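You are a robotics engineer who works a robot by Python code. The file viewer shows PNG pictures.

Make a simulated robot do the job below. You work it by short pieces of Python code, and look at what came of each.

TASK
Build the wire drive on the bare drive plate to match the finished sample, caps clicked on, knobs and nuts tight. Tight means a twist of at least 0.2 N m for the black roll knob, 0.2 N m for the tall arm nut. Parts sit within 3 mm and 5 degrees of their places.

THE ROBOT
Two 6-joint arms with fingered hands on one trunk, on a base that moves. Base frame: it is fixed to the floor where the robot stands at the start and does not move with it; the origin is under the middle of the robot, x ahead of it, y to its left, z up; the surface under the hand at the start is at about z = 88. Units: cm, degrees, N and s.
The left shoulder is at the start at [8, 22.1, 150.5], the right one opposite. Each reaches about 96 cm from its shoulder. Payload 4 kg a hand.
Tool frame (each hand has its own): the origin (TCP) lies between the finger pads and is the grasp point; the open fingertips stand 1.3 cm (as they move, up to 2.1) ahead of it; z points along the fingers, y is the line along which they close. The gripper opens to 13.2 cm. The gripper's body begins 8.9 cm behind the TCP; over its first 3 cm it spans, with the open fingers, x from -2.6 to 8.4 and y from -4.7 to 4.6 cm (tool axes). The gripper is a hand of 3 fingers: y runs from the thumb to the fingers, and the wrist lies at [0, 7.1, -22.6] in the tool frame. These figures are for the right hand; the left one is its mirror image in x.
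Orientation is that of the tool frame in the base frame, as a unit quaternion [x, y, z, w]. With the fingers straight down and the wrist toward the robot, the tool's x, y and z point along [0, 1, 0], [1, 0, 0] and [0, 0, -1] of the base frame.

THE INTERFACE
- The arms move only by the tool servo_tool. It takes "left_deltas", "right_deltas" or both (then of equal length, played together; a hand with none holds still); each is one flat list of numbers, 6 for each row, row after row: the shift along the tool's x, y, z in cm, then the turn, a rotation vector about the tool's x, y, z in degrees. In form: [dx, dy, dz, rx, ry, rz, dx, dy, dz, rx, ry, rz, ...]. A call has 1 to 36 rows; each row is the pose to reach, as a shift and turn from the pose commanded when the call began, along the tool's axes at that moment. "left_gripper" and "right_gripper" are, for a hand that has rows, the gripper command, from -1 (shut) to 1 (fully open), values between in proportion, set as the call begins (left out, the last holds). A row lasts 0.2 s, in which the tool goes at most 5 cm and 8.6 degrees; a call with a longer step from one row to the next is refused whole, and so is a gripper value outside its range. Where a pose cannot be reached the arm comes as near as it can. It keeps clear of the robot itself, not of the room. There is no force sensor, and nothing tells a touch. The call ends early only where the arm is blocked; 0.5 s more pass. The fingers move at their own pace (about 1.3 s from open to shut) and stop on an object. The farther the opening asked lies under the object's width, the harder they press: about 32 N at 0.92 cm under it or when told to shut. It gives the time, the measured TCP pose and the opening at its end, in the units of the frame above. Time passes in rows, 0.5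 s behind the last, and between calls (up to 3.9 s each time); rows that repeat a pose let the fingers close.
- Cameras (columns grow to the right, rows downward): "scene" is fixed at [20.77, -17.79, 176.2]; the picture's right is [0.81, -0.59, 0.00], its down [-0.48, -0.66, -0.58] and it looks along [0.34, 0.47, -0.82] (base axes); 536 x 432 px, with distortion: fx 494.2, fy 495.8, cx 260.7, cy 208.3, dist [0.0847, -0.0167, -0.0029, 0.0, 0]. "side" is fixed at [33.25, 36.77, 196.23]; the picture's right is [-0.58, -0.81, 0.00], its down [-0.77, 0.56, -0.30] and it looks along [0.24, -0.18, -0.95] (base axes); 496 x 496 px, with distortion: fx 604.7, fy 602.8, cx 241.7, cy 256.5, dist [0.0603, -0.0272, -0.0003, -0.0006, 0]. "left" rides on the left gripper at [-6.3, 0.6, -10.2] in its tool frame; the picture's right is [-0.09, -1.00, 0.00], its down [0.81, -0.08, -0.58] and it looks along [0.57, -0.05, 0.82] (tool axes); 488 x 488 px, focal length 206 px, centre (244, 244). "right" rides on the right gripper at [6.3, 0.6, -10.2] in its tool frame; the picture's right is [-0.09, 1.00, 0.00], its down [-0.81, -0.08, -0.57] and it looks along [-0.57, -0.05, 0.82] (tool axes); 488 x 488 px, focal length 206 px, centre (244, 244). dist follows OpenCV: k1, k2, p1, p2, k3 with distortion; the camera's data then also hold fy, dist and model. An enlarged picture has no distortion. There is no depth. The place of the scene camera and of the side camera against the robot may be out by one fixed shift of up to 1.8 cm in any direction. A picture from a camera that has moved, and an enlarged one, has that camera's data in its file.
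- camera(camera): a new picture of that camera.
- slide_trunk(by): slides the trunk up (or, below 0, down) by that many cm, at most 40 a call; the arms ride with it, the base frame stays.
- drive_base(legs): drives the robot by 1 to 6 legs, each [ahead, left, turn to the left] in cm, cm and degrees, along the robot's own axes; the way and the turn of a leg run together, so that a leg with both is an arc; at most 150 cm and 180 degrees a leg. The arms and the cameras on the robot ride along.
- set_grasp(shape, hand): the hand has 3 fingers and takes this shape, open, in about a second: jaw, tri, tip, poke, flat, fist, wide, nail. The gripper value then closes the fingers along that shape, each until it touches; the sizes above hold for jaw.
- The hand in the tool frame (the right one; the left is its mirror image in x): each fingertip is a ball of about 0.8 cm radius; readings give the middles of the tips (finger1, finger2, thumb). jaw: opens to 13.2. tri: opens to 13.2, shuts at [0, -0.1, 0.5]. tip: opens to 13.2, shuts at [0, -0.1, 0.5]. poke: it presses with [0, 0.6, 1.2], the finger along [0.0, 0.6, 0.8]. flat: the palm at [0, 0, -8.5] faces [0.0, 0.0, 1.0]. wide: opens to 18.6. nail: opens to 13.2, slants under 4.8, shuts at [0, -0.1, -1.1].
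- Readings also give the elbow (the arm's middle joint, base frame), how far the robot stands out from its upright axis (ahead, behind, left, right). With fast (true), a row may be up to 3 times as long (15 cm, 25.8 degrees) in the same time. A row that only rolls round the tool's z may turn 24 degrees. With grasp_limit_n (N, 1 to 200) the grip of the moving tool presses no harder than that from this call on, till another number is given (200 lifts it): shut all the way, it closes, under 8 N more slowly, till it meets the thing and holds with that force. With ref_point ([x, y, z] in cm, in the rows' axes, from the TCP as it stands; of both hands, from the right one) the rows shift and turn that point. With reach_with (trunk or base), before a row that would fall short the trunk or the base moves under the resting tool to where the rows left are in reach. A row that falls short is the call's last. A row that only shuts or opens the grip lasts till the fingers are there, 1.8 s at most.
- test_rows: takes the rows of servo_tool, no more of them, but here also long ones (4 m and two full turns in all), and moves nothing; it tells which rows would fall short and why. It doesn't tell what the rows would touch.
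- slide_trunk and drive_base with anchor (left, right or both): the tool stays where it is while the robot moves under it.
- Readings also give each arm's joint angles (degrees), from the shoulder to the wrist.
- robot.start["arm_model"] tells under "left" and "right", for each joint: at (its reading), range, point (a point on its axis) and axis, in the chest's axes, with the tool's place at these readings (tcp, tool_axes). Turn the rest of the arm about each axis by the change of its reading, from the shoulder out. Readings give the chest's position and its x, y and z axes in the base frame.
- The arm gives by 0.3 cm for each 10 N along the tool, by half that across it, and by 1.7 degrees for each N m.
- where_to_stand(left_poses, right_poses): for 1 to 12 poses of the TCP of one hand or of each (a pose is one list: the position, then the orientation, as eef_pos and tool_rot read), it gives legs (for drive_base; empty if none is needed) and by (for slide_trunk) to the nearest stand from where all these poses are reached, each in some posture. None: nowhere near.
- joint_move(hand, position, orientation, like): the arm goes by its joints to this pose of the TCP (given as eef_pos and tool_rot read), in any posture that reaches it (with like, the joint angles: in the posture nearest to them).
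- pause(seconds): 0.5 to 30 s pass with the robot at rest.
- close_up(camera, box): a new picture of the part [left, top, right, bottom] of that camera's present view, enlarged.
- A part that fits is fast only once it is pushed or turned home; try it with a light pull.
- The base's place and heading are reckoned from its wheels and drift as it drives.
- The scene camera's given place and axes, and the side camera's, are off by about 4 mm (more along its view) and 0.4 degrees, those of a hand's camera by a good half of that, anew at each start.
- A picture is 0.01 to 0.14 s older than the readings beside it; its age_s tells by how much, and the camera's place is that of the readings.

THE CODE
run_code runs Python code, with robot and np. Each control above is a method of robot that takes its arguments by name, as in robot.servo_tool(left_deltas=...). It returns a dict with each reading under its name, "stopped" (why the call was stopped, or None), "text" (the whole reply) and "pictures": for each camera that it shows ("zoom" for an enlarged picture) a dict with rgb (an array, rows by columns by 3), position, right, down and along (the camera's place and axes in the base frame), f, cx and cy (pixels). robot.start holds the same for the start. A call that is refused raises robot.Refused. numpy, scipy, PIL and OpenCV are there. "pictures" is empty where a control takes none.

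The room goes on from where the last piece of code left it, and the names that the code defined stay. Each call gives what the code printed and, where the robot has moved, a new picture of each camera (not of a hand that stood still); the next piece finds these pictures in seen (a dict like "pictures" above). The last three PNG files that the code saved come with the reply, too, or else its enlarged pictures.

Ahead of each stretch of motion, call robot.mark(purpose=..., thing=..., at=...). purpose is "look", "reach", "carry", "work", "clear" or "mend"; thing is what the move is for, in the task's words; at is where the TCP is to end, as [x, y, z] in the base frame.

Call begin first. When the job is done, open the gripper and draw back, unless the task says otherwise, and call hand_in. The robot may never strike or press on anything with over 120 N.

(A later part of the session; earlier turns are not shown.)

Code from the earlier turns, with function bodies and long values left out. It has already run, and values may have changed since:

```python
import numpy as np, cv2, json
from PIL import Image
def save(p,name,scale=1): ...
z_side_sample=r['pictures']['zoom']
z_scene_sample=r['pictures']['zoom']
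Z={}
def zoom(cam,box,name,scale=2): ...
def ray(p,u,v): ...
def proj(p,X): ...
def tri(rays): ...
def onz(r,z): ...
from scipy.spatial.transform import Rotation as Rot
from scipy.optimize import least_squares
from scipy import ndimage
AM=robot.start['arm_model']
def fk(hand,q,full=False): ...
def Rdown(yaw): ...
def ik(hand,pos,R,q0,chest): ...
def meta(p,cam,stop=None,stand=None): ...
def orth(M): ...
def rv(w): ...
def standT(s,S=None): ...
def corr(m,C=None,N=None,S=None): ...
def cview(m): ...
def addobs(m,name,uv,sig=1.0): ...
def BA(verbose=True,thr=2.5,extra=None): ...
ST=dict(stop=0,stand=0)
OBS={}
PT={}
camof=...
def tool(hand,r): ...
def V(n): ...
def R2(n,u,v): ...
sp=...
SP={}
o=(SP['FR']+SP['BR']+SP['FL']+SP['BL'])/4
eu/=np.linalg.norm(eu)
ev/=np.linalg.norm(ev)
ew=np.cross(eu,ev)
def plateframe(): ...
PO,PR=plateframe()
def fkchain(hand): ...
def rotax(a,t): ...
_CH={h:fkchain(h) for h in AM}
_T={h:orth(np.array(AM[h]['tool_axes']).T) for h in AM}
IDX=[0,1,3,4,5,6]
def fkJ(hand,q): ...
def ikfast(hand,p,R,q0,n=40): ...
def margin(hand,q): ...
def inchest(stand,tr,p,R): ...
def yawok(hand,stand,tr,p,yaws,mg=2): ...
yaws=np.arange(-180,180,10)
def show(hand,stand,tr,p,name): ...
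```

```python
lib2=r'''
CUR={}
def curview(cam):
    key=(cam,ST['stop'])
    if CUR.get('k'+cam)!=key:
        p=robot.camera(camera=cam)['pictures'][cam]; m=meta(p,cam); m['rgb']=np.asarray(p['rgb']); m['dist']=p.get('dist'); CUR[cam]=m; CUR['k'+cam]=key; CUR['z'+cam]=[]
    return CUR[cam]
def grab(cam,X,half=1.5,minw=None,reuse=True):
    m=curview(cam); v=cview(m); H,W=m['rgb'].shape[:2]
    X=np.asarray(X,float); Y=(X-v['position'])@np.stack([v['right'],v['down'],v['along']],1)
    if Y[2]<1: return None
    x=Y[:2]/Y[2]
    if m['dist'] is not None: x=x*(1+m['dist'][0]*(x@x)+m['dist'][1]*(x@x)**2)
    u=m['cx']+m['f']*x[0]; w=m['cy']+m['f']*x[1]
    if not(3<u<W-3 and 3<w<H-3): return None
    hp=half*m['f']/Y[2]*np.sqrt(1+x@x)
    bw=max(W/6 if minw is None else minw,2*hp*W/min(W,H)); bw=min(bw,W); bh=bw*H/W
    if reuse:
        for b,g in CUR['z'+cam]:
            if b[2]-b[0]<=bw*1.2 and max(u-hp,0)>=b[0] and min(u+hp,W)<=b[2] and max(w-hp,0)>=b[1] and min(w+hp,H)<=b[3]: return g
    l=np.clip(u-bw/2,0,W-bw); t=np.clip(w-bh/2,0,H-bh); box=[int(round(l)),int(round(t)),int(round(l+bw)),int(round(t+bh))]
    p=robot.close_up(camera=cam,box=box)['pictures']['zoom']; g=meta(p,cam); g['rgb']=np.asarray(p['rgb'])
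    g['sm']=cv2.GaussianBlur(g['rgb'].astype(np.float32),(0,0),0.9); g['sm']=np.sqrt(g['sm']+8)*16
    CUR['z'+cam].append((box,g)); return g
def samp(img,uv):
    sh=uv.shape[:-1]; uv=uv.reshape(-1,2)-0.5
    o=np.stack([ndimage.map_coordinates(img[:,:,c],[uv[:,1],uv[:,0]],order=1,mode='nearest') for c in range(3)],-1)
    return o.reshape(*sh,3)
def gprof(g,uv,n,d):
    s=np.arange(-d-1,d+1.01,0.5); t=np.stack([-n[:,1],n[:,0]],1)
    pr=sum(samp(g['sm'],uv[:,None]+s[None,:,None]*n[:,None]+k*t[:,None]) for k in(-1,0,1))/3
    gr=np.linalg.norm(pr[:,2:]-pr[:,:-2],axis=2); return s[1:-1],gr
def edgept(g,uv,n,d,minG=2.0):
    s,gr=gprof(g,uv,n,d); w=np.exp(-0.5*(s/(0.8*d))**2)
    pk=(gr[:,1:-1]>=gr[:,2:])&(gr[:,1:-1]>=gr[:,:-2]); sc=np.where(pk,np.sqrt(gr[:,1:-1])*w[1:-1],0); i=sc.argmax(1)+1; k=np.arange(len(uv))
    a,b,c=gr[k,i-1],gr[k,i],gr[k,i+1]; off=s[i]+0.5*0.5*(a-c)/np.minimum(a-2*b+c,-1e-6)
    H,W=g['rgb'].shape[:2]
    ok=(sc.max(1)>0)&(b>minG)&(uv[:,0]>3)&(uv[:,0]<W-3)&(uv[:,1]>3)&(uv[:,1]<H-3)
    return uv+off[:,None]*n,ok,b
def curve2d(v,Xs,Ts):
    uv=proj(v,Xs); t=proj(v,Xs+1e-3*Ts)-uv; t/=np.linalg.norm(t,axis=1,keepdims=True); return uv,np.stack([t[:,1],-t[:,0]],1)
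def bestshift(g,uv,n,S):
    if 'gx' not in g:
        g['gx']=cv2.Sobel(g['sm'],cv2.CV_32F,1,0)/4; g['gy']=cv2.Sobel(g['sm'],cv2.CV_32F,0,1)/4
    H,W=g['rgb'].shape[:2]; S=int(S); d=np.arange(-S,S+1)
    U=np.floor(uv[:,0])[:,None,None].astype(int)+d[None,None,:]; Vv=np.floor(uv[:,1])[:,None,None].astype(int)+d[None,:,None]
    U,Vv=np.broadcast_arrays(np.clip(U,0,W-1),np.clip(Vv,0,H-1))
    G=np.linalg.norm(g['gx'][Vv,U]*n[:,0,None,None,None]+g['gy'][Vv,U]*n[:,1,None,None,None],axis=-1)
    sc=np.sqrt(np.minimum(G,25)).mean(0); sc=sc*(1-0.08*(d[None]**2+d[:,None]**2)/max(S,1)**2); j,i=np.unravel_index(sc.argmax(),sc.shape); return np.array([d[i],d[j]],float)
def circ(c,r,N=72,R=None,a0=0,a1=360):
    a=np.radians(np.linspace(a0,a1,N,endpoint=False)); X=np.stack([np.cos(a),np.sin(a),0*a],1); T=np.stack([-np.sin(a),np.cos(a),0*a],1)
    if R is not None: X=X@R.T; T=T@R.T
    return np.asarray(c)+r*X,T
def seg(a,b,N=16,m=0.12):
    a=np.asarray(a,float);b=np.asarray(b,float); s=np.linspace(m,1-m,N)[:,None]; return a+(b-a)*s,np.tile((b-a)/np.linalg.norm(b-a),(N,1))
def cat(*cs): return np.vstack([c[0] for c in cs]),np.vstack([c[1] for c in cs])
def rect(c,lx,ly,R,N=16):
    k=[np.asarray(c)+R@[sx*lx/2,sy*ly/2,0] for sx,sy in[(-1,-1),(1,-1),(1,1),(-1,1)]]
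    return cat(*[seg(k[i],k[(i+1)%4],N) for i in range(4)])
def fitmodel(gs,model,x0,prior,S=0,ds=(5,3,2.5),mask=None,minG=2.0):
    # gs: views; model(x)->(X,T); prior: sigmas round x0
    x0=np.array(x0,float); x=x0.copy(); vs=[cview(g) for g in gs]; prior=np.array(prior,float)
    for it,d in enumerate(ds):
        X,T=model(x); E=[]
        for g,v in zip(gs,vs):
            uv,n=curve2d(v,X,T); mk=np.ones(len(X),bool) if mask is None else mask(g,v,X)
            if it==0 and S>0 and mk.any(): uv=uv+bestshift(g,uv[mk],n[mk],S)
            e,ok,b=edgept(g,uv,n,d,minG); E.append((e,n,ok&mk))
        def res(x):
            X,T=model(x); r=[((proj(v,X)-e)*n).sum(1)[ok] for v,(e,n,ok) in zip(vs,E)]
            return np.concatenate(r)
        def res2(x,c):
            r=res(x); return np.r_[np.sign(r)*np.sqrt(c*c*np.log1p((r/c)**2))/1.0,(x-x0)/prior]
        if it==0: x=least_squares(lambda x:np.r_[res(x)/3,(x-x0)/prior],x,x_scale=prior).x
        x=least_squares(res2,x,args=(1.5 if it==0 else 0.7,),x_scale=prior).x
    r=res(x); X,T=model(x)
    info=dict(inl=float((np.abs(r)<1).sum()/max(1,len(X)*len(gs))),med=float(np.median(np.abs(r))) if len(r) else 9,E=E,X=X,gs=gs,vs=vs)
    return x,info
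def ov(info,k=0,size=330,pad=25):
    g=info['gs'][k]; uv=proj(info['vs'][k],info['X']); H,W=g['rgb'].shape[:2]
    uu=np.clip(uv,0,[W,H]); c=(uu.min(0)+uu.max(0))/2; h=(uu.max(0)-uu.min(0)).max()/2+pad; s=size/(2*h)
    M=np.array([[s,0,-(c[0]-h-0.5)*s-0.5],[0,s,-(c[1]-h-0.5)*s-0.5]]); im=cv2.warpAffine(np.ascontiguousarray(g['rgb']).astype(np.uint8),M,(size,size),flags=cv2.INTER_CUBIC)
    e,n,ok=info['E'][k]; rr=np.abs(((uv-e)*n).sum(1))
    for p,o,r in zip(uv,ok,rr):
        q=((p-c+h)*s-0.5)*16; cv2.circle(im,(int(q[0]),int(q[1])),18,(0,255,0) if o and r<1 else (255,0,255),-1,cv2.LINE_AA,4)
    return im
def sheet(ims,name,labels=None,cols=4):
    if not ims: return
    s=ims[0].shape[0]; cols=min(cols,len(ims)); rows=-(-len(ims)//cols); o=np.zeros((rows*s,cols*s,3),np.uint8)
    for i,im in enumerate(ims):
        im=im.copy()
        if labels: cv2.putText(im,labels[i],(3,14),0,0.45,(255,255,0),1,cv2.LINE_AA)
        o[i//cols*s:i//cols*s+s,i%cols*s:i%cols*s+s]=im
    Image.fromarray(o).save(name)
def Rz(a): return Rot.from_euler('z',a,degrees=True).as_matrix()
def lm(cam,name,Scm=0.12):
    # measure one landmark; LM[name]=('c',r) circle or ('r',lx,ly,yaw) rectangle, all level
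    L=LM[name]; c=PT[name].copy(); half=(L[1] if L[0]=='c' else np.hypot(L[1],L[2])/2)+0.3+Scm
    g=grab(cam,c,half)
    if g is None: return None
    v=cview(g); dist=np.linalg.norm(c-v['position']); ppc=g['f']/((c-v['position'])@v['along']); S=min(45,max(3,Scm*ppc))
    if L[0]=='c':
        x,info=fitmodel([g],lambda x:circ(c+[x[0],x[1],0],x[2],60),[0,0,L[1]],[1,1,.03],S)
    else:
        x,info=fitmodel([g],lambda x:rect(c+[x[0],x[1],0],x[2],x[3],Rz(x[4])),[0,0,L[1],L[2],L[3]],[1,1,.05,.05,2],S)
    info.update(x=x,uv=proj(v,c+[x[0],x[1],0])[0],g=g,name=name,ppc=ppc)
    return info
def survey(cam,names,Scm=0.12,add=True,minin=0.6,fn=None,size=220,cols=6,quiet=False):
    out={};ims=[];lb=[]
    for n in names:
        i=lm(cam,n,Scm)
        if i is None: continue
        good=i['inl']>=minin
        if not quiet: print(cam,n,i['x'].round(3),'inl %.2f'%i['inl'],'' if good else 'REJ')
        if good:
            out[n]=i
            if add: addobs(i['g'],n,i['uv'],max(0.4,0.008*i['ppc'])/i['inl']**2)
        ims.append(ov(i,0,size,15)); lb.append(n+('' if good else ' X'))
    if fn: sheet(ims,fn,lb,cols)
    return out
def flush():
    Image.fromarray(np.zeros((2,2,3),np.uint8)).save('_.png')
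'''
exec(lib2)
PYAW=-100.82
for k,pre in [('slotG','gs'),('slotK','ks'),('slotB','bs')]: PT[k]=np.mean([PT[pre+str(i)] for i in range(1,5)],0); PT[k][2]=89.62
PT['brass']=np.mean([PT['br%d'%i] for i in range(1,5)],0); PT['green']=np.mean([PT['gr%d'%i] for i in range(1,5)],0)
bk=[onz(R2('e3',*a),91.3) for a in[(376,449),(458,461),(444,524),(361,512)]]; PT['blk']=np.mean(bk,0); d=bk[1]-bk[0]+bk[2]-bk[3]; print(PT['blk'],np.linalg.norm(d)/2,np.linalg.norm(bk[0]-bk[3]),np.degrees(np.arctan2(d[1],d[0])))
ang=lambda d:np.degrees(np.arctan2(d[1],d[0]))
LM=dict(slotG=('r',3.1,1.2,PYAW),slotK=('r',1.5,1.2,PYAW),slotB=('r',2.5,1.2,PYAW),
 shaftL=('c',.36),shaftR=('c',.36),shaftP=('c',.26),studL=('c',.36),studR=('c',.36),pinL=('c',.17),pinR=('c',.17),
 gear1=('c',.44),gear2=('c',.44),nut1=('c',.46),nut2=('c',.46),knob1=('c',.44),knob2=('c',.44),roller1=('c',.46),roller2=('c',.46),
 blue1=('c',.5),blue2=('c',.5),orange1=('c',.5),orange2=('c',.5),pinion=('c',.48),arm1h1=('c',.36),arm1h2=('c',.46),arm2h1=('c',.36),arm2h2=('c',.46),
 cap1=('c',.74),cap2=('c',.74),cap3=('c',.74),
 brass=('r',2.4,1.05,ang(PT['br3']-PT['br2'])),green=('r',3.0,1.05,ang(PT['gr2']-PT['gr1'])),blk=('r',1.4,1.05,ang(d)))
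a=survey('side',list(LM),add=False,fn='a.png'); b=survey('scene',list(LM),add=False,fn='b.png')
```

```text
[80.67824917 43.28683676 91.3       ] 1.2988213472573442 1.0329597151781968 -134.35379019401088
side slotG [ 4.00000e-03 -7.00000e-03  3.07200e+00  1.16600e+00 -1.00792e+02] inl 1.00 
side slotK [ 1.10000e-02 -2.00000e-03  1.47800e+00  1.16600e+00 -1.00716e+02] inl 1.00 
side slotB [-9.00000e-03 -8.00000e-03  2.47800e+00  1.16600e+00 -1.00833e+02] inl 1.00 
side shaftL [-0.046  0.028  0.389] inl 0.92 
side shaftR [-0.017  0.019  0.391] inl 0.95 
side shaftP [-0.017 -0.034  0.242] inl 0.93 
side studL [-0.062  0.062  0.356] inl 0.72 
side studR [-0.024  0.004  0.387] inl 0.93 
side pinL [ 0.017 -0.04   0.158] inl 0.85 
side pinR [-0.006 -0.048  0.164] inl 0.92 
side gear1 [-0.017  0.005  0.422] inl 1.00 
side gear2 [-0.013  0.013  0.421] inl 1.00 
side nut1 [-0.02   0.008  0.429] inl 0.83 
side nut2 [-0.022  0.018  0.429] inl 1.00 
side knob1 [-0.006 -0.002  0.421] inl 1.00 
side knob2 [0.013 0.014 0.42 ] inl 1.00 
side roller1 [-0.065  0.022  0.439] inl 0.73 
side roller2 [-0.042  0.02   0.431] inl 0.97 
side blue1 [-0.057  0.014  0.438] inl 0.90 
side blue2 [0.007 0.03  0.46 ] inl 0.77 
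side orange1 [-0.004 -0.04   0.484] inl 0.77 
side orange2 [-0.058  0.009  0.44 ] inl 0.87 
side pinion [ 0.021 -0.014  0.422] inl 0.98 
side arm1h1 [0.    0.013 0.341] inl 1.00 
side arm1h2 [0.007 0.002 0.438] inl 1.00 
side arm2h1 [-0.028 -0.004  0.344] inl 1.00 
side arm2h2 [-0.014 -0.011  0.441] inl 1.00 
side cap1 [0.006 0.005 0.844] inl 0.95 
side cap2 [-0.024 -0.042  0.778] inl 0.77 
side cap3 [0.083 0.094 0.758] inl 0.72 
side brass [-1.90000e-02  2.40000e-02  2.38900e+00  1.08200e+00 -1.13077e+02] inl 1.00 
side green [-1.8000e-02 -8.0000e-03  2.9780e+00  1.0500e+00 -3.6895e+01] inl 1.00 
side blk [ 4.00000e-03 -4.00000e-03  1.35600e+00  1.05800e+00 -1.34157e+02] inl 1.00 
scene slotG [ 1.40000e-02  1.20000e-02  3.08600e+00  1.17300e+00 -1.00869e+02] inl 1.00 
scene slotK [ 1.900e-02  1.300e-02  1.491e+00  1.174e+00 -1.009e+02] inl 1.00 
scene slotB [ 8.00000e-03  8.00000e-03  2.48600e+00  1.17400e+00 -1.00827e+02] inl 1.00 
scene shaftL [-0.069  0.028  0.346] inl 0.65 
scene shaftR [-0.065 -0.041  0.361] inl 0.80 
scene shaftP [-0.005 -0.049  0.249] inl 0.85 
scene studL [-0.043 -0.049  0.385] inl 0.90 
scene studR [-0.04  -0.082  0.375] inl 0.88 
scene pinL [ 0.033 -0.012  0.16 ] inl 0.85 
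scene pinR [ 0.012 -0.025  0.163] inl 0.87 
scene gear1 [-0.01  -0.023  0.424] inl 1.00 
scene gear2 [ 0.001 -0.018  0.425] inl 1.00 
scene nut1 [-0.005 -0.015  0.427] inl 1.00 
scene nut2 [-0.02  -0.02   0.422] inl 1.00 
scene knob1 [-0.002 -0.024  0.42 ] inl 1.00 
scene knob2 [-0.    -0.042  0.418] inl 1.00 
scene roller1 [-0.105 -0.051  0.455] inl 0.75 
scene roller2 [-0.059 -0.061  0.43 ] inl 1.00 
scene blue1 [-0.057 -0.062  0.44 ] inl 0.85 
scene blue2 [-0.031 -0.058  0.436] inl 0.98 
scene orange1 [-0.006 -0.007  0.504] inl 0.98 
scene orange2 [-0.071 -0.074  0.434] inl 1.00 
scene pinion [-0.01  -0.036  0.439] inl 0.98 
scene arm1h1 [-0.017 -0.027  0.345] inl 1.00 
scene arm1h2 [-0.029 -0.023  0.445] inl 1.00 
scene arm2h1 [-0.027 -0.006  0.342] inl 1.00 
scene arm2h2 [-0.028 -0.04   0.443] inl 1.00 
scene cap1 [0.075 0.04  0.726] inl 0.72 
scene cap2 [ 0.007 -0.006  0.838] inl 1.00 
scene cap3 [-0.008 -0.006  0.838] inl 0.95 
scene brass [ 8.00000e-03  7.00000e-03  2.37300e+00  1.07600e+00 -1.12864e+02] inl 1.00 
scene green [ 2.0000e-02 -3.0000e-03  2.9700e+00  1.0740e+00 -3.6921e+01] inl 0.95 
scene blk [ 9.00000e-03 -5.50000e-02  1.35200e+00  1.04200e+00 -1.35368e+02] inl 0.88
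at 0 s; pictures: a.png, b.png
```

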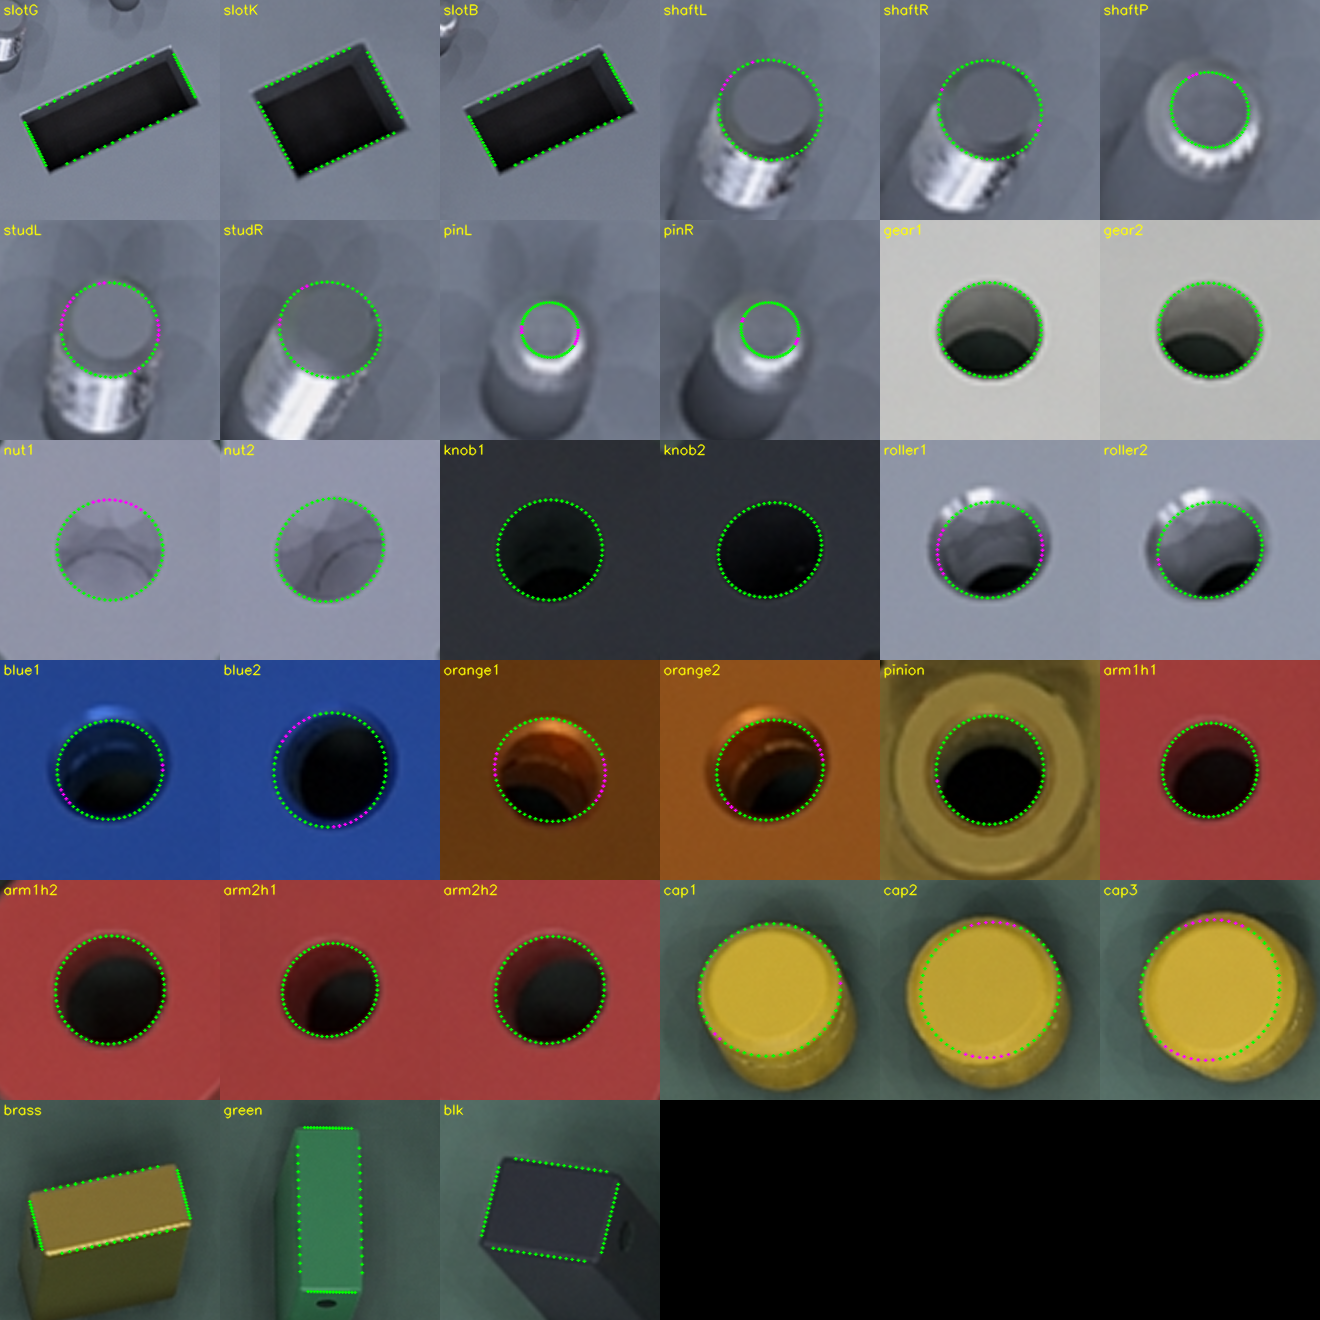

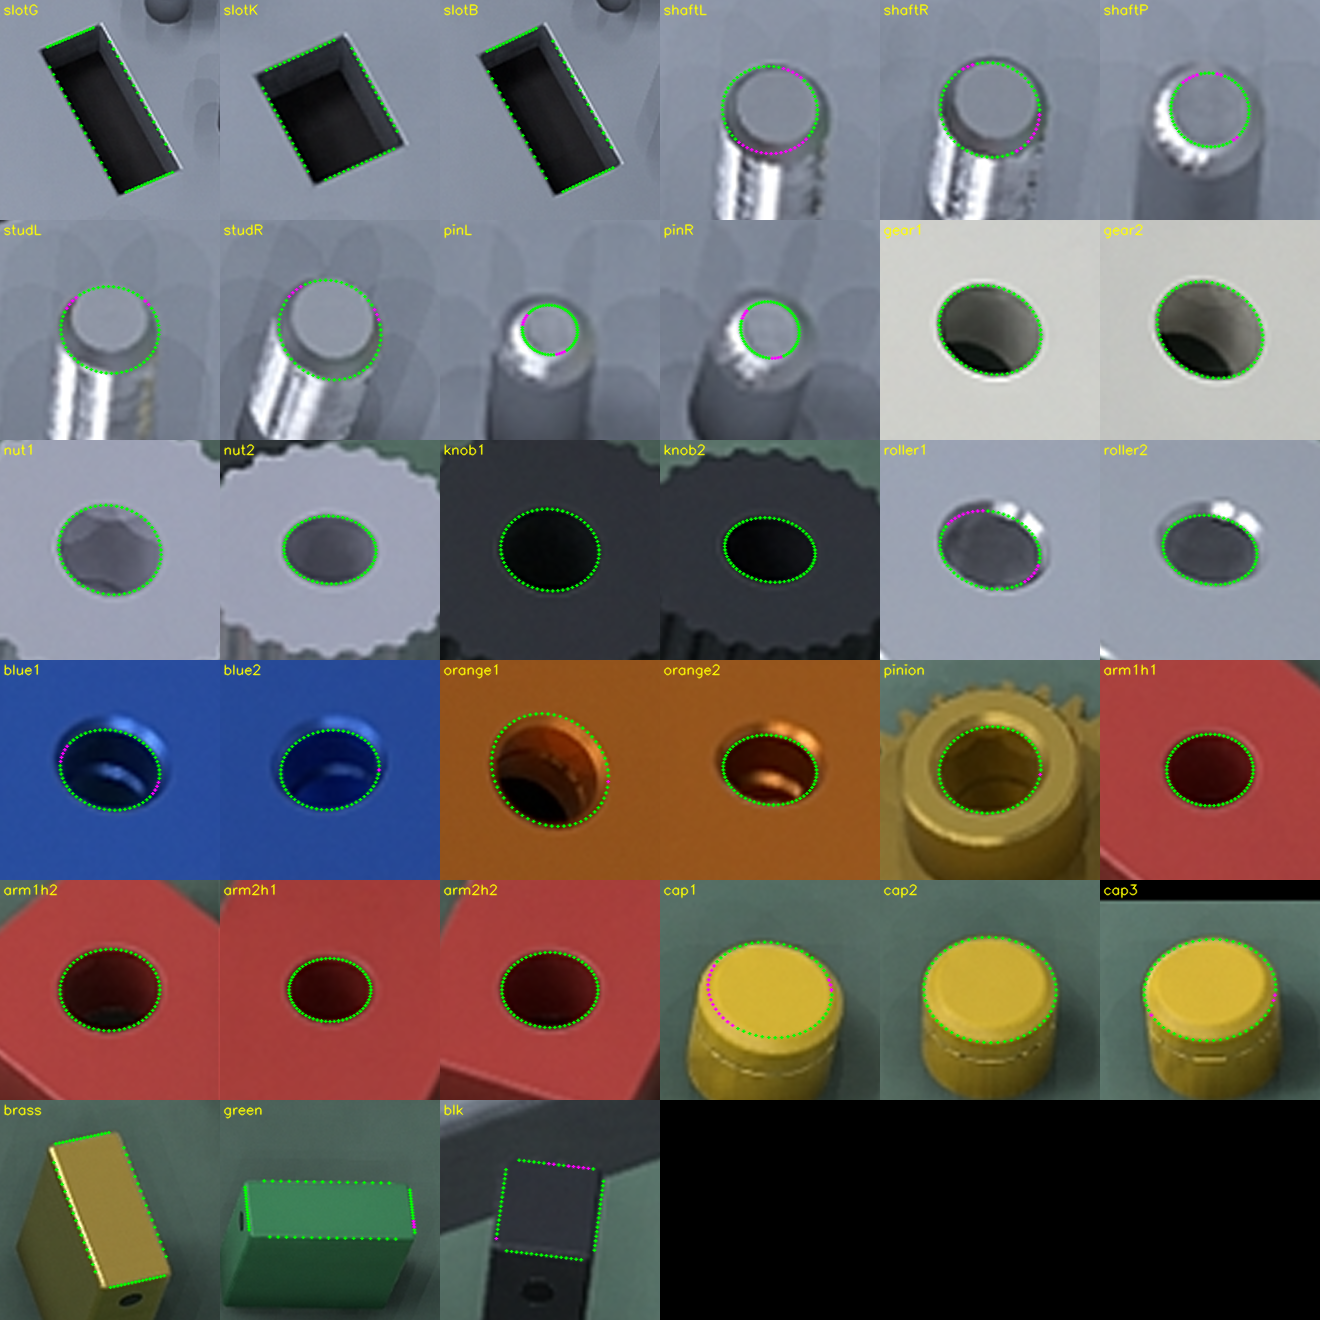

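```python
lib3=r'''
def lmmodel(L,c):
    if L[0]=='c': return (lambda x:circ(c+[x[0],x[1],0],x[2],60)),[0,0,L[1]],[1,1,.03],L[1]
    if L[0]=='cc': return (lambda x:cat(circ(c+[x[0],x[1],0],x[2],48),circ(c+[x[0],x[1],-x[4]],x[3],48))),[0,0,L[1],L[2],L[3]],[1,1,.01,.01,CCS],max(L[1],L[2])
    return (lambda x:rect(c+[x[0],x[1],0],x[2],x[3],Rz(x[4]))),[0,0,L[1],L[2],L[3]],[1,1,.05,.05,2],np.hypot(L[1],L[2])/2
def lm(cam,name,Scm=0.12):
    L=LM[name]; c=PT[name].copy(); mod,x0,pr,half=lmmodel(L,c)
    g=grab(cam,c,half+0.2+Scm)
    if g is None: return None
    v=cview(g); ppc=g['f']/((c-v['position'])@v['along']); S=min(45,max(3,Scm*ppc))
    ds=(5,3,2.5) if L[0]!='cc' else (max(1.5,min(4,0.04*ppc)),)*3
    x,info=fitmodel([g],mod,x0,pr,S,ds)
    info.update(x=x,uv=proj(v,c+[x[0],x[1],0])[0],g=g,name=name,ppc=ppc)
    return info
'''
exec(lib3); CCS=0.02
for n in ['shaftL','shaftR','studL','studR']: LM[n]=('cc',.30,.40,.1)
LM['shaftP']=('cc',.245,.40,.15); LM['pinL']=LM['pinR']=('cc',.16,.30,.14)
for n in ['roller1','roller2','blue1','blue2','orange1','orange2','pinion']: LM[n]=('cc',.52,.43,.09)
for n in ['cap1','cap2','cap3']: LM[n]=('cc',.74,.85,.11)
for n in ['gear1','gear2','nut1','nut2','knob1','knob2']: LM[n]=('c',.423)
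for n in ['arm1h1','arm2h1']: LM[n]=('c',.343)
for n in ['arm1h2','arm2h2']: LM[n]=('c',.442)
LM.update(slotG=('r',3.08,1.17,PYAW),slotK=('r',1.48,1.17,PYAW),slotB=('r',2.48,1.17,PYAW),brass=('r',2.38,1.08,-113),green=('r',2.98,1.07,-36.9),blk=('r',1.36,1.06,-134.3))
for n in ['arm1pin','arm2pin']: LM[n]=('cc',.28,.40,.12)
a=survey('side',list(LM),fn='a.png',Scm=.1); b=survey('scene',list(LM),fn='b.png',Scm=.1)
for k in list(OBS):
    if k[2][:2] in('gs','ks','bs') or k[2] in('br1','br2','br3','br4','gr1','gr2','gr3','gr4'): del OBS[k]
LEVEL=[(['plateBL','plateFL','plateBR','plateFR'],0.04),(['slotG','slotK','slotB'],.01),(['gear1','gear2','arm1h1','arm1h2','arm2h1','arm2h2'],.03),(['nut1','nut2'],.015),(['orange1','orange2','blue1','blue2'],.02),(['cap1','cap2','cap3'],.03),(['knob1','knob2'],.015),(['roller1','roller2'],.02),(['shaftL','shaftR'],.02),(['studL','studR'],.02),(['brass','green','blk'],.03),(['plug1','plug2','plug3','plug4','plug5'],.1)]
BA()
PO,PR=plateframe()
for k in LM: print(k,PT[k].round(2),((PT[k]-PO)@PR).round(2))
```

```text
side slotG [ 4.0000e-03 -7.0000e-03  3.0710e+00  1.1650e+00 -1.0079e+02] inl 1.00 
side slotK [ 1.10000e-02 -2.00000e-03  1.47700e+00  1.16500e+00 -1.00717e+02] inl 1.00 
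side slotB [-9.00000e-03 -8.00000e-03  2.47700e+00  1.16500e+00 -1.00832e+02] inl 1.00 
side shaftL [-0.03   0.005  0.291  0.392  0.1  ] inl 0.97 
side shaftR [-0.006 -0.012  0.29   0.394  0.1  ] inl 0.80 
side shaftP [-0.032 -0.036  0.241  0.396  0.151] inl 0.84 
side studL [-0.009  0.005  0.295  0.396  0.105] inl 0.92 
side studR [-0.001 -0.039  0.301  0.392  0.112] inl 0.75 
side pinL [ 0.014 -0.031  0.156  0.298  0.159] inl 0.88 
side pinR [-0.011 -0.044  0.162  0.299  0.157] inl 0.82 
side gear1 [-0.017  0.005  0.421] inl 1.00 
side gear2 [-0.013  0.013  0.42 ] inl 1.00 
side nut1 [-0.02   0.009  0.428] inl 0.83 
side nut2 [-0.022  0.018  0.428] inl 1.00 
side knob1 [-0.006 -0.002  0.42 ] inl 1.00 
side knob2 [0.013 0.014 0.419] inl 1.00 
side roller1 [-0.009 -0.007  0.503  0.431  0.112] inl 0.84 
side roller2 [0.023 0.012 0.498 0.431 0.113] inl 0.91 
side blue1 [-0.004 -0.008  0.505  0.433  0.118] inl 0.88 
side blue2 [ 0.017 -0.021  0.512  0.424  0.091] inl 0.75 
side orange1 [-0.027 -0.033  0.505  0.427  0.111] inl 0.80 
side orange2 [-0.001  0.009  0.505  0.435  0.113] inl 0.88 
side pinion [ 0.029 -0.019  0.512  0.423  0.088] inl 0.71 
side arm1h1 [0.    0.013 0.34 ] inl 1.00 
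side arm1h2 [0.007 0.002 0.438] inl 1.00 
side arm2h1 [-0.028 -0.004  0.343] inl 1.00 
side arm2h2 [-0.014 -0.011  0.44 ] inl 1.00 
side cap1 [ 0.054 -0.001  0.714  0.847  0.115] inl 0.79 
side cap2 [0.042 0.032 0.717 0.848 0.095] inl 0.92 
side cap3 [0.038 0.032 0.709 0.848 0.104] inl 0.94 
side brass [-1.90000e-02  2.30000e-02  2.38800e+00  1.08400e+00 -1.13042e+02] inl 1.00 
side green [-1.800e-02 -8.000e-03  2.976e+00  1.051e+00 -3.693e+01] inl 1.00 
side blk [ 4.00000e-03 -4.00000e-03  1.35400e+00  1.05800e+00 -1.34147e+02] inl 1.00 
side arm1pin [-0.006 -0.013  0.296  0.403  0.102] inl 1.00 
side arm2pin [-0.026  0.029  0.293  0.403  0.106] inl 0.86 
scene slotG [ 1.40000e-02  1.20000e-02  3.08500e+00  1.17100e+00 -1.00869e+02] inl 1.00 
scene slotK [ 1.900e-02  1.300e-02  1.490e+00  1.172e+00 -1.009e+02] inl 1.00 
scene slotB [ 8.0000e-03  8.0000e-03  2.4850e+00  1.1730e+00 -1.0083e+02] inl 1.00 
scene shaftL [-0.014  0.008  0.289  0.395  0.103] inl 0.98 
scene shaftR [ 0.011 -0.013  0.292  0.395  0.105] inl 0.99 
scene shaftP [-0.014 -0.035  0.245  0.397  0.151] inl 0.80 
scene studL [0.013 0.028 0.293 0.392 0.13 ] inl 0.89 
scene studR [ 0.025 -0.034  0.296  0.391  0.126] inl 0.89 
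scene pinL [0.032 0.001 0.159 0.295 0.133] inl 0.85 
scene pinR [ 0.01  -0.017  0.161  0.293  0.145] inl 0.85 
scene gear1 [-0.01  -0.023  0.423] inl 1.00 
scene gear2 [ 0.001 -0.018  0.425] inl 1.00 
scene nut1 [-0.005 -0.014  0.426] inl 1.00 
scene nut2 [-0.02  -0.021  0.421] inl 1.00 
scene knob1 [-0.002 -0.024  0.42 ] inl 1.00 
scene knob2 [-0.    -0.042  0.417] inl 1.00 
scene roller1 [-0.028 -0.04   0.513  0.435  0.1  ] inl 0.82 
scene roller2 [ 0.022 -0.005  0.512  0.43   0.1  ] inl 0.83 
scene blue1 [ 0.014 -0.02   0.509  0.433  0.104] inl 0.90 
scene blue2 [0.008 0.016 0.51  0.433 0.106] inl 0.89 
scene orange1 [-0.016 -0.011  0.51   0.433  0.108] inl 0.90 
scene orange2 [ 0.005 -0.012  0.509  0.429  0.098] inl 0.84 
scene pinion [0.027 0.029 0.509 0.435 0.109] inl 0.95 
scene arm1h1 [-0.017 -0.027  0.345] inl 1.00 
scene arm1h2 [-0.029 -0.023  0.444] inl 1.00 
scene arm2h1 [-0.027 -0.006  0.342] inl 1.00 
scene arm2h2 [-0.028 -0.041  0.443] inl 1.00 
scene cap1 [0.078 0.017 0.729 0.845 0.137] inl 0.86 
scene cap2 [0.073 0.089 0.733 0.845 0.14 ] inl 0.83 
scene cap3 [0.05  0.11  0.731 0.846 0.142] inl 0.86 
scene brass [ 8.00000e-03  7.00000e-03  2.37200e+00  1.07800e+00 -1.12833e+02] inl 1.00 
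scene green [ 6.0000e-03  7.0000e-03  2.9370e+00  1.0760e+00 -3.6915e+01] inl 0.91 
scene blk [ 6.00000e-03 -5.70000e-02  1.34200e+00  1.04300e+00 -1.35353e+02] inl 0.89 
scene arm1pin [0.012 0.055 0.296 0.394 0.129] inl 0.79 
scene arm2pin [0.016 0.035 0.279 0.389 0.133] inl 0.85 
scene [-1.27  -0.695  0.307] [ 0.296 -0.167 -0.175] sd [0.194 0.143 0.194] [0.06  0.093 0.075]
side [-0.699  0.715 -0.856] [0.097 0.073 0.097] sd [0.219 0.261 0.218] [0.125 0.099 0.087]
left [-0.105  0.055 -0.058] [ 0.001 -0.103 -0.097] sd [0.149 0.158 0.163] [0.193 0.175 0.181]
right [-0.031  0.141  0.048] [-0.01  -0.053 -0.111] sd [0.122 0.113 0.146] [0.181 0.15  0.135]
('left', 0) [0.003 0.001 0.002] [ 0.002 -0.017  0.003]
('right', 0) [-0.001 -0.004  0.001] [-0.     0.013  0.007]
rms 0.27 n 105
slotG [49.66 16.82 89.61] [-7.59  1.19  0.03]
slotK [48.24  9.38 89.61] [-0.01  1.19  0.03]
slotB [46.81  1.93 89.61] [7.57 1.19 0.03]
shaftL [46.86 12.98 93.61] [-3.29 -0.84  4.03]
shaftR [45.63  6.52 93.61] [ 3.29 -0.83  4.03]
shaftP [44.42 10.1  92.53] [-0.   -2.69  2.95]
studL [51.73 17.85 92.41] [-8.99  3.02  2.83]
studR [48.34  0.21 92.4 ] [8.97 3.02 2.82]
pinL [51.24 15.29 90.96] [-6.39  3.03  1.38]
pinR [48.84  2.75 90.94] [6.38 3.03 1.37]
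gear1 [67.77  8.39 89.02] [-2.72 20.56 -0.55]
gear2 [65.67 -0.55 89.02] [ 6.45 20.18 -0.56]
nut1 [59.42 14.42 91.03] [-7.07 11.23  1.45]
nut2 [72.52 44.01 91.03] [-38.6   18.51   1.45]
knob1 [62.28 24.13 90.03] [-17.15  12.21   0.45]
knob2 [90.53 39.66 90.03] [-37.72  37.02   0.46]
roller1 [82.64 21.92 89.44] [-18.81  32.61  -0.14]
roller2 [87.41 32.83 89.45] [-30.42  35.25  -0.13]
blue1 [71.84 23.41 89.43] [-18.24  21.73  -0.15]
blue2 [47.75 41.99 89.43] [-31.95  -5.43  -0.14]
orange1 [56.38 -3.27 89.43] [10.87 11.58 -0.15]
orange2 [78.66 37.64 89.43] [-33.5   25.74  -0.15]
pinion [44.57 32.24 90.05] [-21.77  -6.72   0.47]
arm1h1 [54.22 32.83 89.01] [-24.17   2.65  -0.56]
arm1h2 [53.74 35.38 89.01] [-26.58   1.69  -0.56]
arm2h1 [63.49 42.28 89.01] [-35.2    9.97  -0.56]
arm2h2 [61.3  40.89 89.02] [-33.42   8.08  -0.55]
cap1 [75.97 31.32 89.45] [-26.79  24.3   -0.13]
cap2 [61.73 35.44 89.45] [-28.15   9.53  -0.12]
cap3 [55.24 47.54 89.45] [-38.81   0.87  -0.12]
brass [61.03  7.91 91.29] [-0.98 14.03  1.71]
green [56.89  2.68 91.3 ] [ 4.93 10.95  1.73]
blk [80.78 43.31 91.27] [-39.47  26.76   1.7 ]
arm1pin [54.77 29.79 91.34] [-21.29   3.76   1.76]
arm2pin [66.1  43.93 91.35] [-37.31  12.23   1.78]
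at 0 s; pictures: a.png, b.png
```

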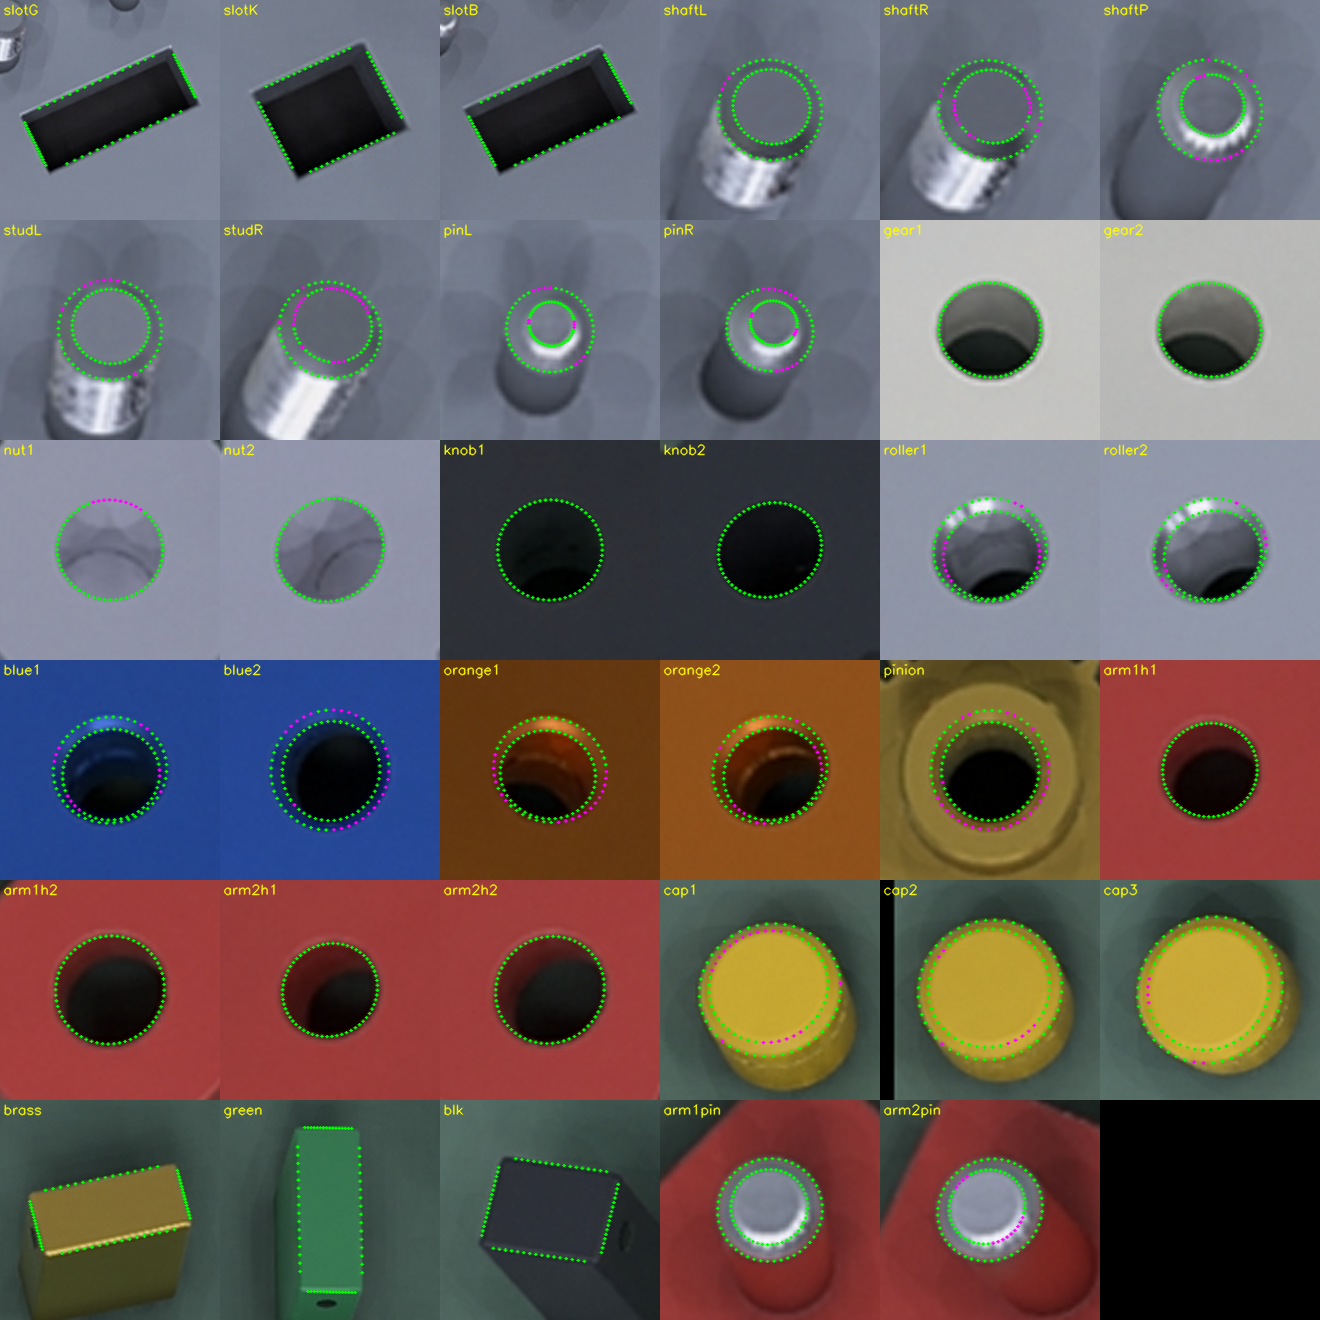

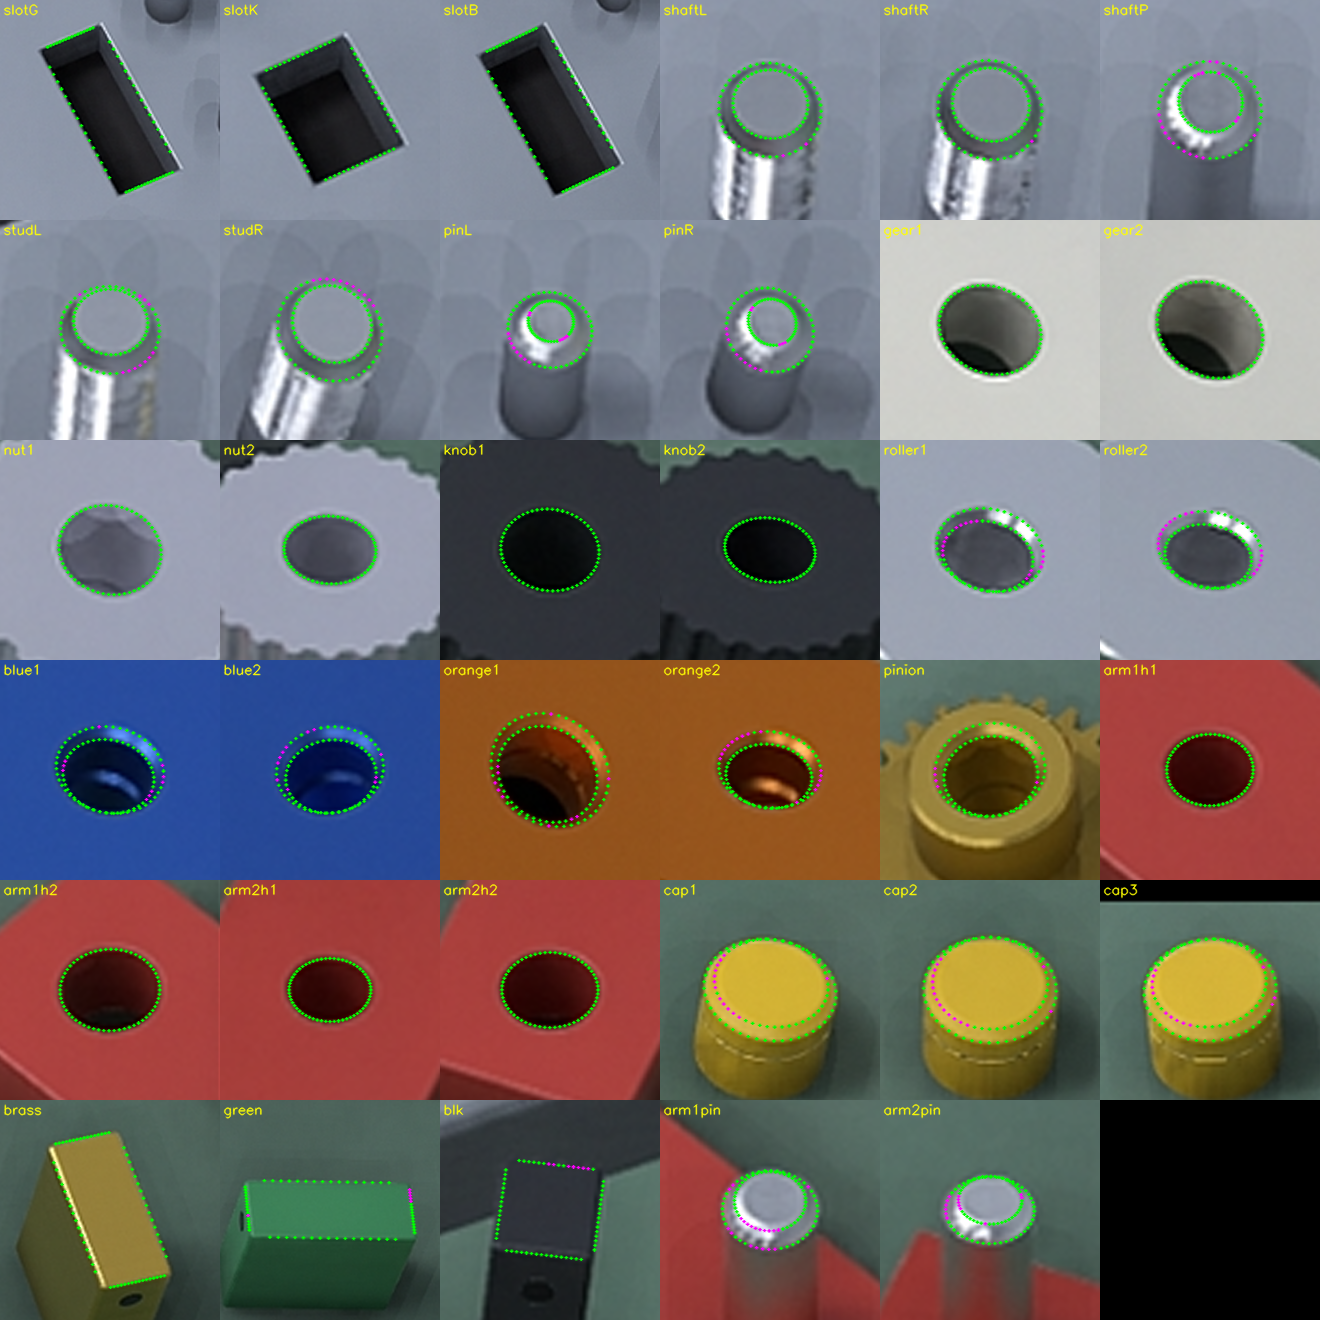

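```python
lib4=r'''
LAST=dict(robot.start)
CMD={h:tool(h,robot.start) for h in('left','right')}
GRIP={'left':13.2,'right':13.2}
def w2o(p,R):
    Rs,ts=standT(ST['stand']); return Rs.T@(np.asarray(p,float)-ts),Rs.T@R
def o2w(p,R):
    Rs,ts=standT(ST['stand']); return Rs@p+ts,Rs@R
def meas(h): return o2w(*tool(h,LAST))
def cmdw(h): return o2w(*CMD[h])
def yawof(R): return np.degrees(np.arctan2(R[1,1]-R[0,0],R[0,1]+R[1,0]))
def tiltof(R): return Rot.from_matrix(R@Rdown(yawof(R)).T).as_rotvec(degrees=True)[:2]
YAW={'left':0.,'right':0.}
def unwrap(y,ref): return ref+(y-ref+180)%360-180
def state(h):
    p,R=cmdw(h); y=unwrap(yawof(R),YAW[h]); return np.r_[p,y,tiltof(R)]
def s2pose(s): return s[:3],rv(np.radians(np.r_[s[4:6],0]))@Rdown(s[3])
def path(h,wps,v=4.4,w=8.0,blend=2.5,acc=1.6,n=None,minrows=1,vend=None):
    # wps: [x,y,z,yaw(,tiltx,tilty)] in world; smooth path, eased at both ends
    s0=state(h); W=[s0]+[np.r_[a,W_[len(a):]] for a,W_ in ((np.asarray(a,float),np.zeros(6)) for a in wps)]
    W=np.array(W); k=v/w
    L=np.array([max(np.linalg.norm(b[:3]-a[:3]),k*np.linalg.norm(b[3:]-a[3:]),1e-6) for a,b in zip(W[:-1],W[1:])]); c=np.r_[0,np.cumsum(L)]
    ss=np.linspace(0,c[-1],600); Pp=np.stack([np.interp(ss,c,W[:,i]) for i in range(6)],1)
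    for i in range(1,len(W)-1):
        b=min(blend,L[i-1]*.5,L[i]*.5); m=np.abs(ss-c[i])<b; t=((ss[m]-c[i]+b)/(2*b))[:,None]
        A=W[i]+(W[i-1]-W[i])*b/L[i-1]; B=W[i]+(W[i+1]-W[i])*b/L[i]; Pp[m]=(1-t)**2*A+2*t*(1-t)*W[i]+t*t*B
    vv=np.minimum(v,np.minimum(np.sqrt(2*acc*(ss+.02)),np.sqrt(2*(acc if vend is None else vend)*(c[-1]-ss+.02)))); tt=np.r_[0,np.cumsum(np.diff(ss)*2/(vv[1:]+vv[:-1]))]
    N=max(minrows,int(np.ceil(tt[-1]))) if n is None else n
    q=np.linspace(0,tt[-1],N+1)[1:]; return np.stack([np.interp(q,tt,Pp[:,i]) for i in range(6)],1)
def rows(h,S):
    p0,R0=CMD[h]; out=[]
    for s in S:
        p,R=w2o(*s2pose(s)); out+=list(R0.T@(p-p0))+list(Rot.from_matrix(R0.T@R).as_rotvec(degrees=True))
    return [round(float(a),4) for a in out]
def report(h):
    p,R=meas(h); s=state(h); ft=np.array(LAST[h+'_fingertips'])
    print(h,'t',LAST['clock'],'pos',p.round(2),'yaw %.2f'%unwrap(yawof(R),s[3]),'tilt',tiltof(R).round(2),'| err',(p-s[:3]).round(2),'%.2f'%(unwrap(yawof(R),s[3])-s[3]),(tiltof(R)-s[4:]).round(2),'w',LAST[h+'_width'],'tips',ft.tolist(),'q',LAST[h+'_joint angles'],'chest',LAST['chest position'][2])
LOG=[]
def took(r):
    LAST.update({k:v for k,v in r.items() if k!='pictures'}); ST['stop']+=1
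    if r.get('stopped'): print('STOPPED:',r['stopped']); print(r['text'])
def play(left=None,right=None,gl=None,gr=None,quiet=False,**kw):
    S={h:np.array(s) for h,s in(('left',left),('right',right)) if s is not None}; N=max(len(s) for s in S.values()); a=dict(kw)
    for h,g in(('left',gl),('right',gr)):
        if h not in S: continue
        S[h]=np.vstack([S[h]]+[S[h][-1:]]*(N-len(S[h]))); a[h+'_deltas']=rows(h,S[h])
        if g is not None: a[h+'_gripper']=float(np.clip(2*g/13.2-1,-1,1)); GRIP[h]=g
    r=robot.servo_tool(**a); took(r)
    for h in S:
        if r.get('stopped'): CMD[h]=tool(h,r); YAW[h]=unwrap(yawof(CMD[h][1]),S[h][len(S[h])//2][3])
        else: CMD[h]=w2o(*s2pose(S[h][-1])); YAW[h]=S[h][-1][3]
        LOG.append((h,ST['stop'],S[h][-1].copy(),meas(h),LAST[h+'_width'],LAST[h+'_fingertips'],LAST[h+'_joint angles']))
        if not quiet: report(h)
    return r
def go(h,S,g=None,**kw): return play(**{h:S,'g'+h[0]:g},**kw)
def check(h,S,dz=0,verbose=True):
    C=np.array(LAST['chest axes']).T; c=np.array(LAST['chest position'])+[0,0,dz]; q=np.array(LAST[h+'_joint angles'],float); worst=99; em=0; Q=[]
    for s in S:
        p,R=w2o(*s2pose(s)); q,e=ikfast(h,C.T@(p-c),orth(C.T@R),q); Q.append(q.copy()); worst=min(worst,margin(h,q)); em=max(em,e)
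    Q=np.array(Q)
    if verbose: print('rows',len(S),'ikerr %.2f'%em,'margin %.1f'%worst,'qmin',Q.min(0).round(0),'qmax',Q.max(0).round(0),'qend',Q[-1].round(0))
    return em,worst,Q
def test(h,S): print(robot.test_rows(**{h+'_deltas':rows(h,S)})['text'])
def mark(purpose,thing,at): robot.mark(purpose=purpose,thing=thing,at=[round(float(a),1) for a in w2o(at[:3],np.eye(3))[0]])
'''
exec(lib4)
g=PT['gear2']
S=path('right',[[63.5,-8,99.5,65],[g[0],g[1],94.5,122]],blend=6)
check('right',S); test('right',S); print(S.round(1))
```

```text
rows 18 ikerr 28.80 margin -162.2 qmin [ -27.   40.    0.    4.  -40. -114.  -90.] qmax [ -7.  64.   0.  65.  13. 277.   7.] qend [-27.  40.   0.  45. -40. 277. -90.]
right hand would fall short: row 3, 4, 5, 6, 7, 8, 9, 10, 11, 12, 13, 14, 15, 16, 17, 18 (row 3: joint 5 at its end (1 is at the shoulder); short by 0.9 cm and 7.0 degrees; another posture of the arm reaches the last pose; with reach_with the robot looks for a place from which the rows are in reach)
right fingertips at the last pose, as now bent (base frame): [[60.4, 5.0, 94.2], [62.5, 6.3, 94.2], [69.4, -7.0, 94.3]]
[[ 6.650e+01 -1.420e+01  9.860e+01  1.800e+00 -2.000e-01  2.000e-01]
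 [ 6.630e+01 -1.380e+01  9.870e+01  6.500e+00 -1.000e-01  1.000e-01]
 [ 6.590e+01 -1.310e+01  9.880e+01  1.380e+01 -1.000e-01  1.000e-01]
 [ 6.560e+01 -1.230e+01  9.890e+01  2.160e+01 -1.000e-01  1.000e-01]
 [ 6.520e+01 -1.150e+01  9.900e+01  2.950e+01 -1.000e-01  1.000e-01]
 [ 6.480e+01 -1.070e+01  9.910e+01  3.740e+01 -1.000e-01  1.000e-01]
 [ 6.440e+01 -1.000e+01  9.920e+01  4.520e+01 -0.000e+00  0.000e+00]
 [ 6.410e+01 -9.200e+00  9.930e+01  5.310e+01 -0.000e+00  0.000e+00]
 [ 6.380e+01 -8.400e+00  9.930e+01  6.100e+01 -0.000e+00  0.000e+00]
 [ 6.370e+01 -7.500e+00  9.900e+01  6.880e+01 -0.000e+00  0.000e+00]
 [ 6.390e+01 -6.500e+00  9.850e+01  7.670e+01  0.000e+00  0.000e+00]
 [ 6.420e+01 -5.400e+00  9.780e+01  8.460e+01  0.000e+00  0.000e+00]
 [ 6.450e+01 -4.400e+00  9.710e+01  9.240e+01  0.000e+00  0.000e+00]
 [ 6.480e+01 -3.400e+00  9.640e+01  1.003e+02  0.000e+00  0.000e+00]
 [ 6.510e+01 -2.400e+00  9.570e+01  1.082e+02  0.000e+00  0.000e+00]
 [ 6.540e+01 -1.400e+00  9.510e+01  1.155e+02  0.000e+00  0.000e+00]
 [ 6.560e+01 -8.000e-01  9.470e+01  1.201e+02  0.000e+00  0.000e+00]
 [ 6.570e+01 -5.000e-01  9.450e+01  1.220e+02  0.000e+00  0.000e+00]]
at 0 s; pictures: scene, side
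```

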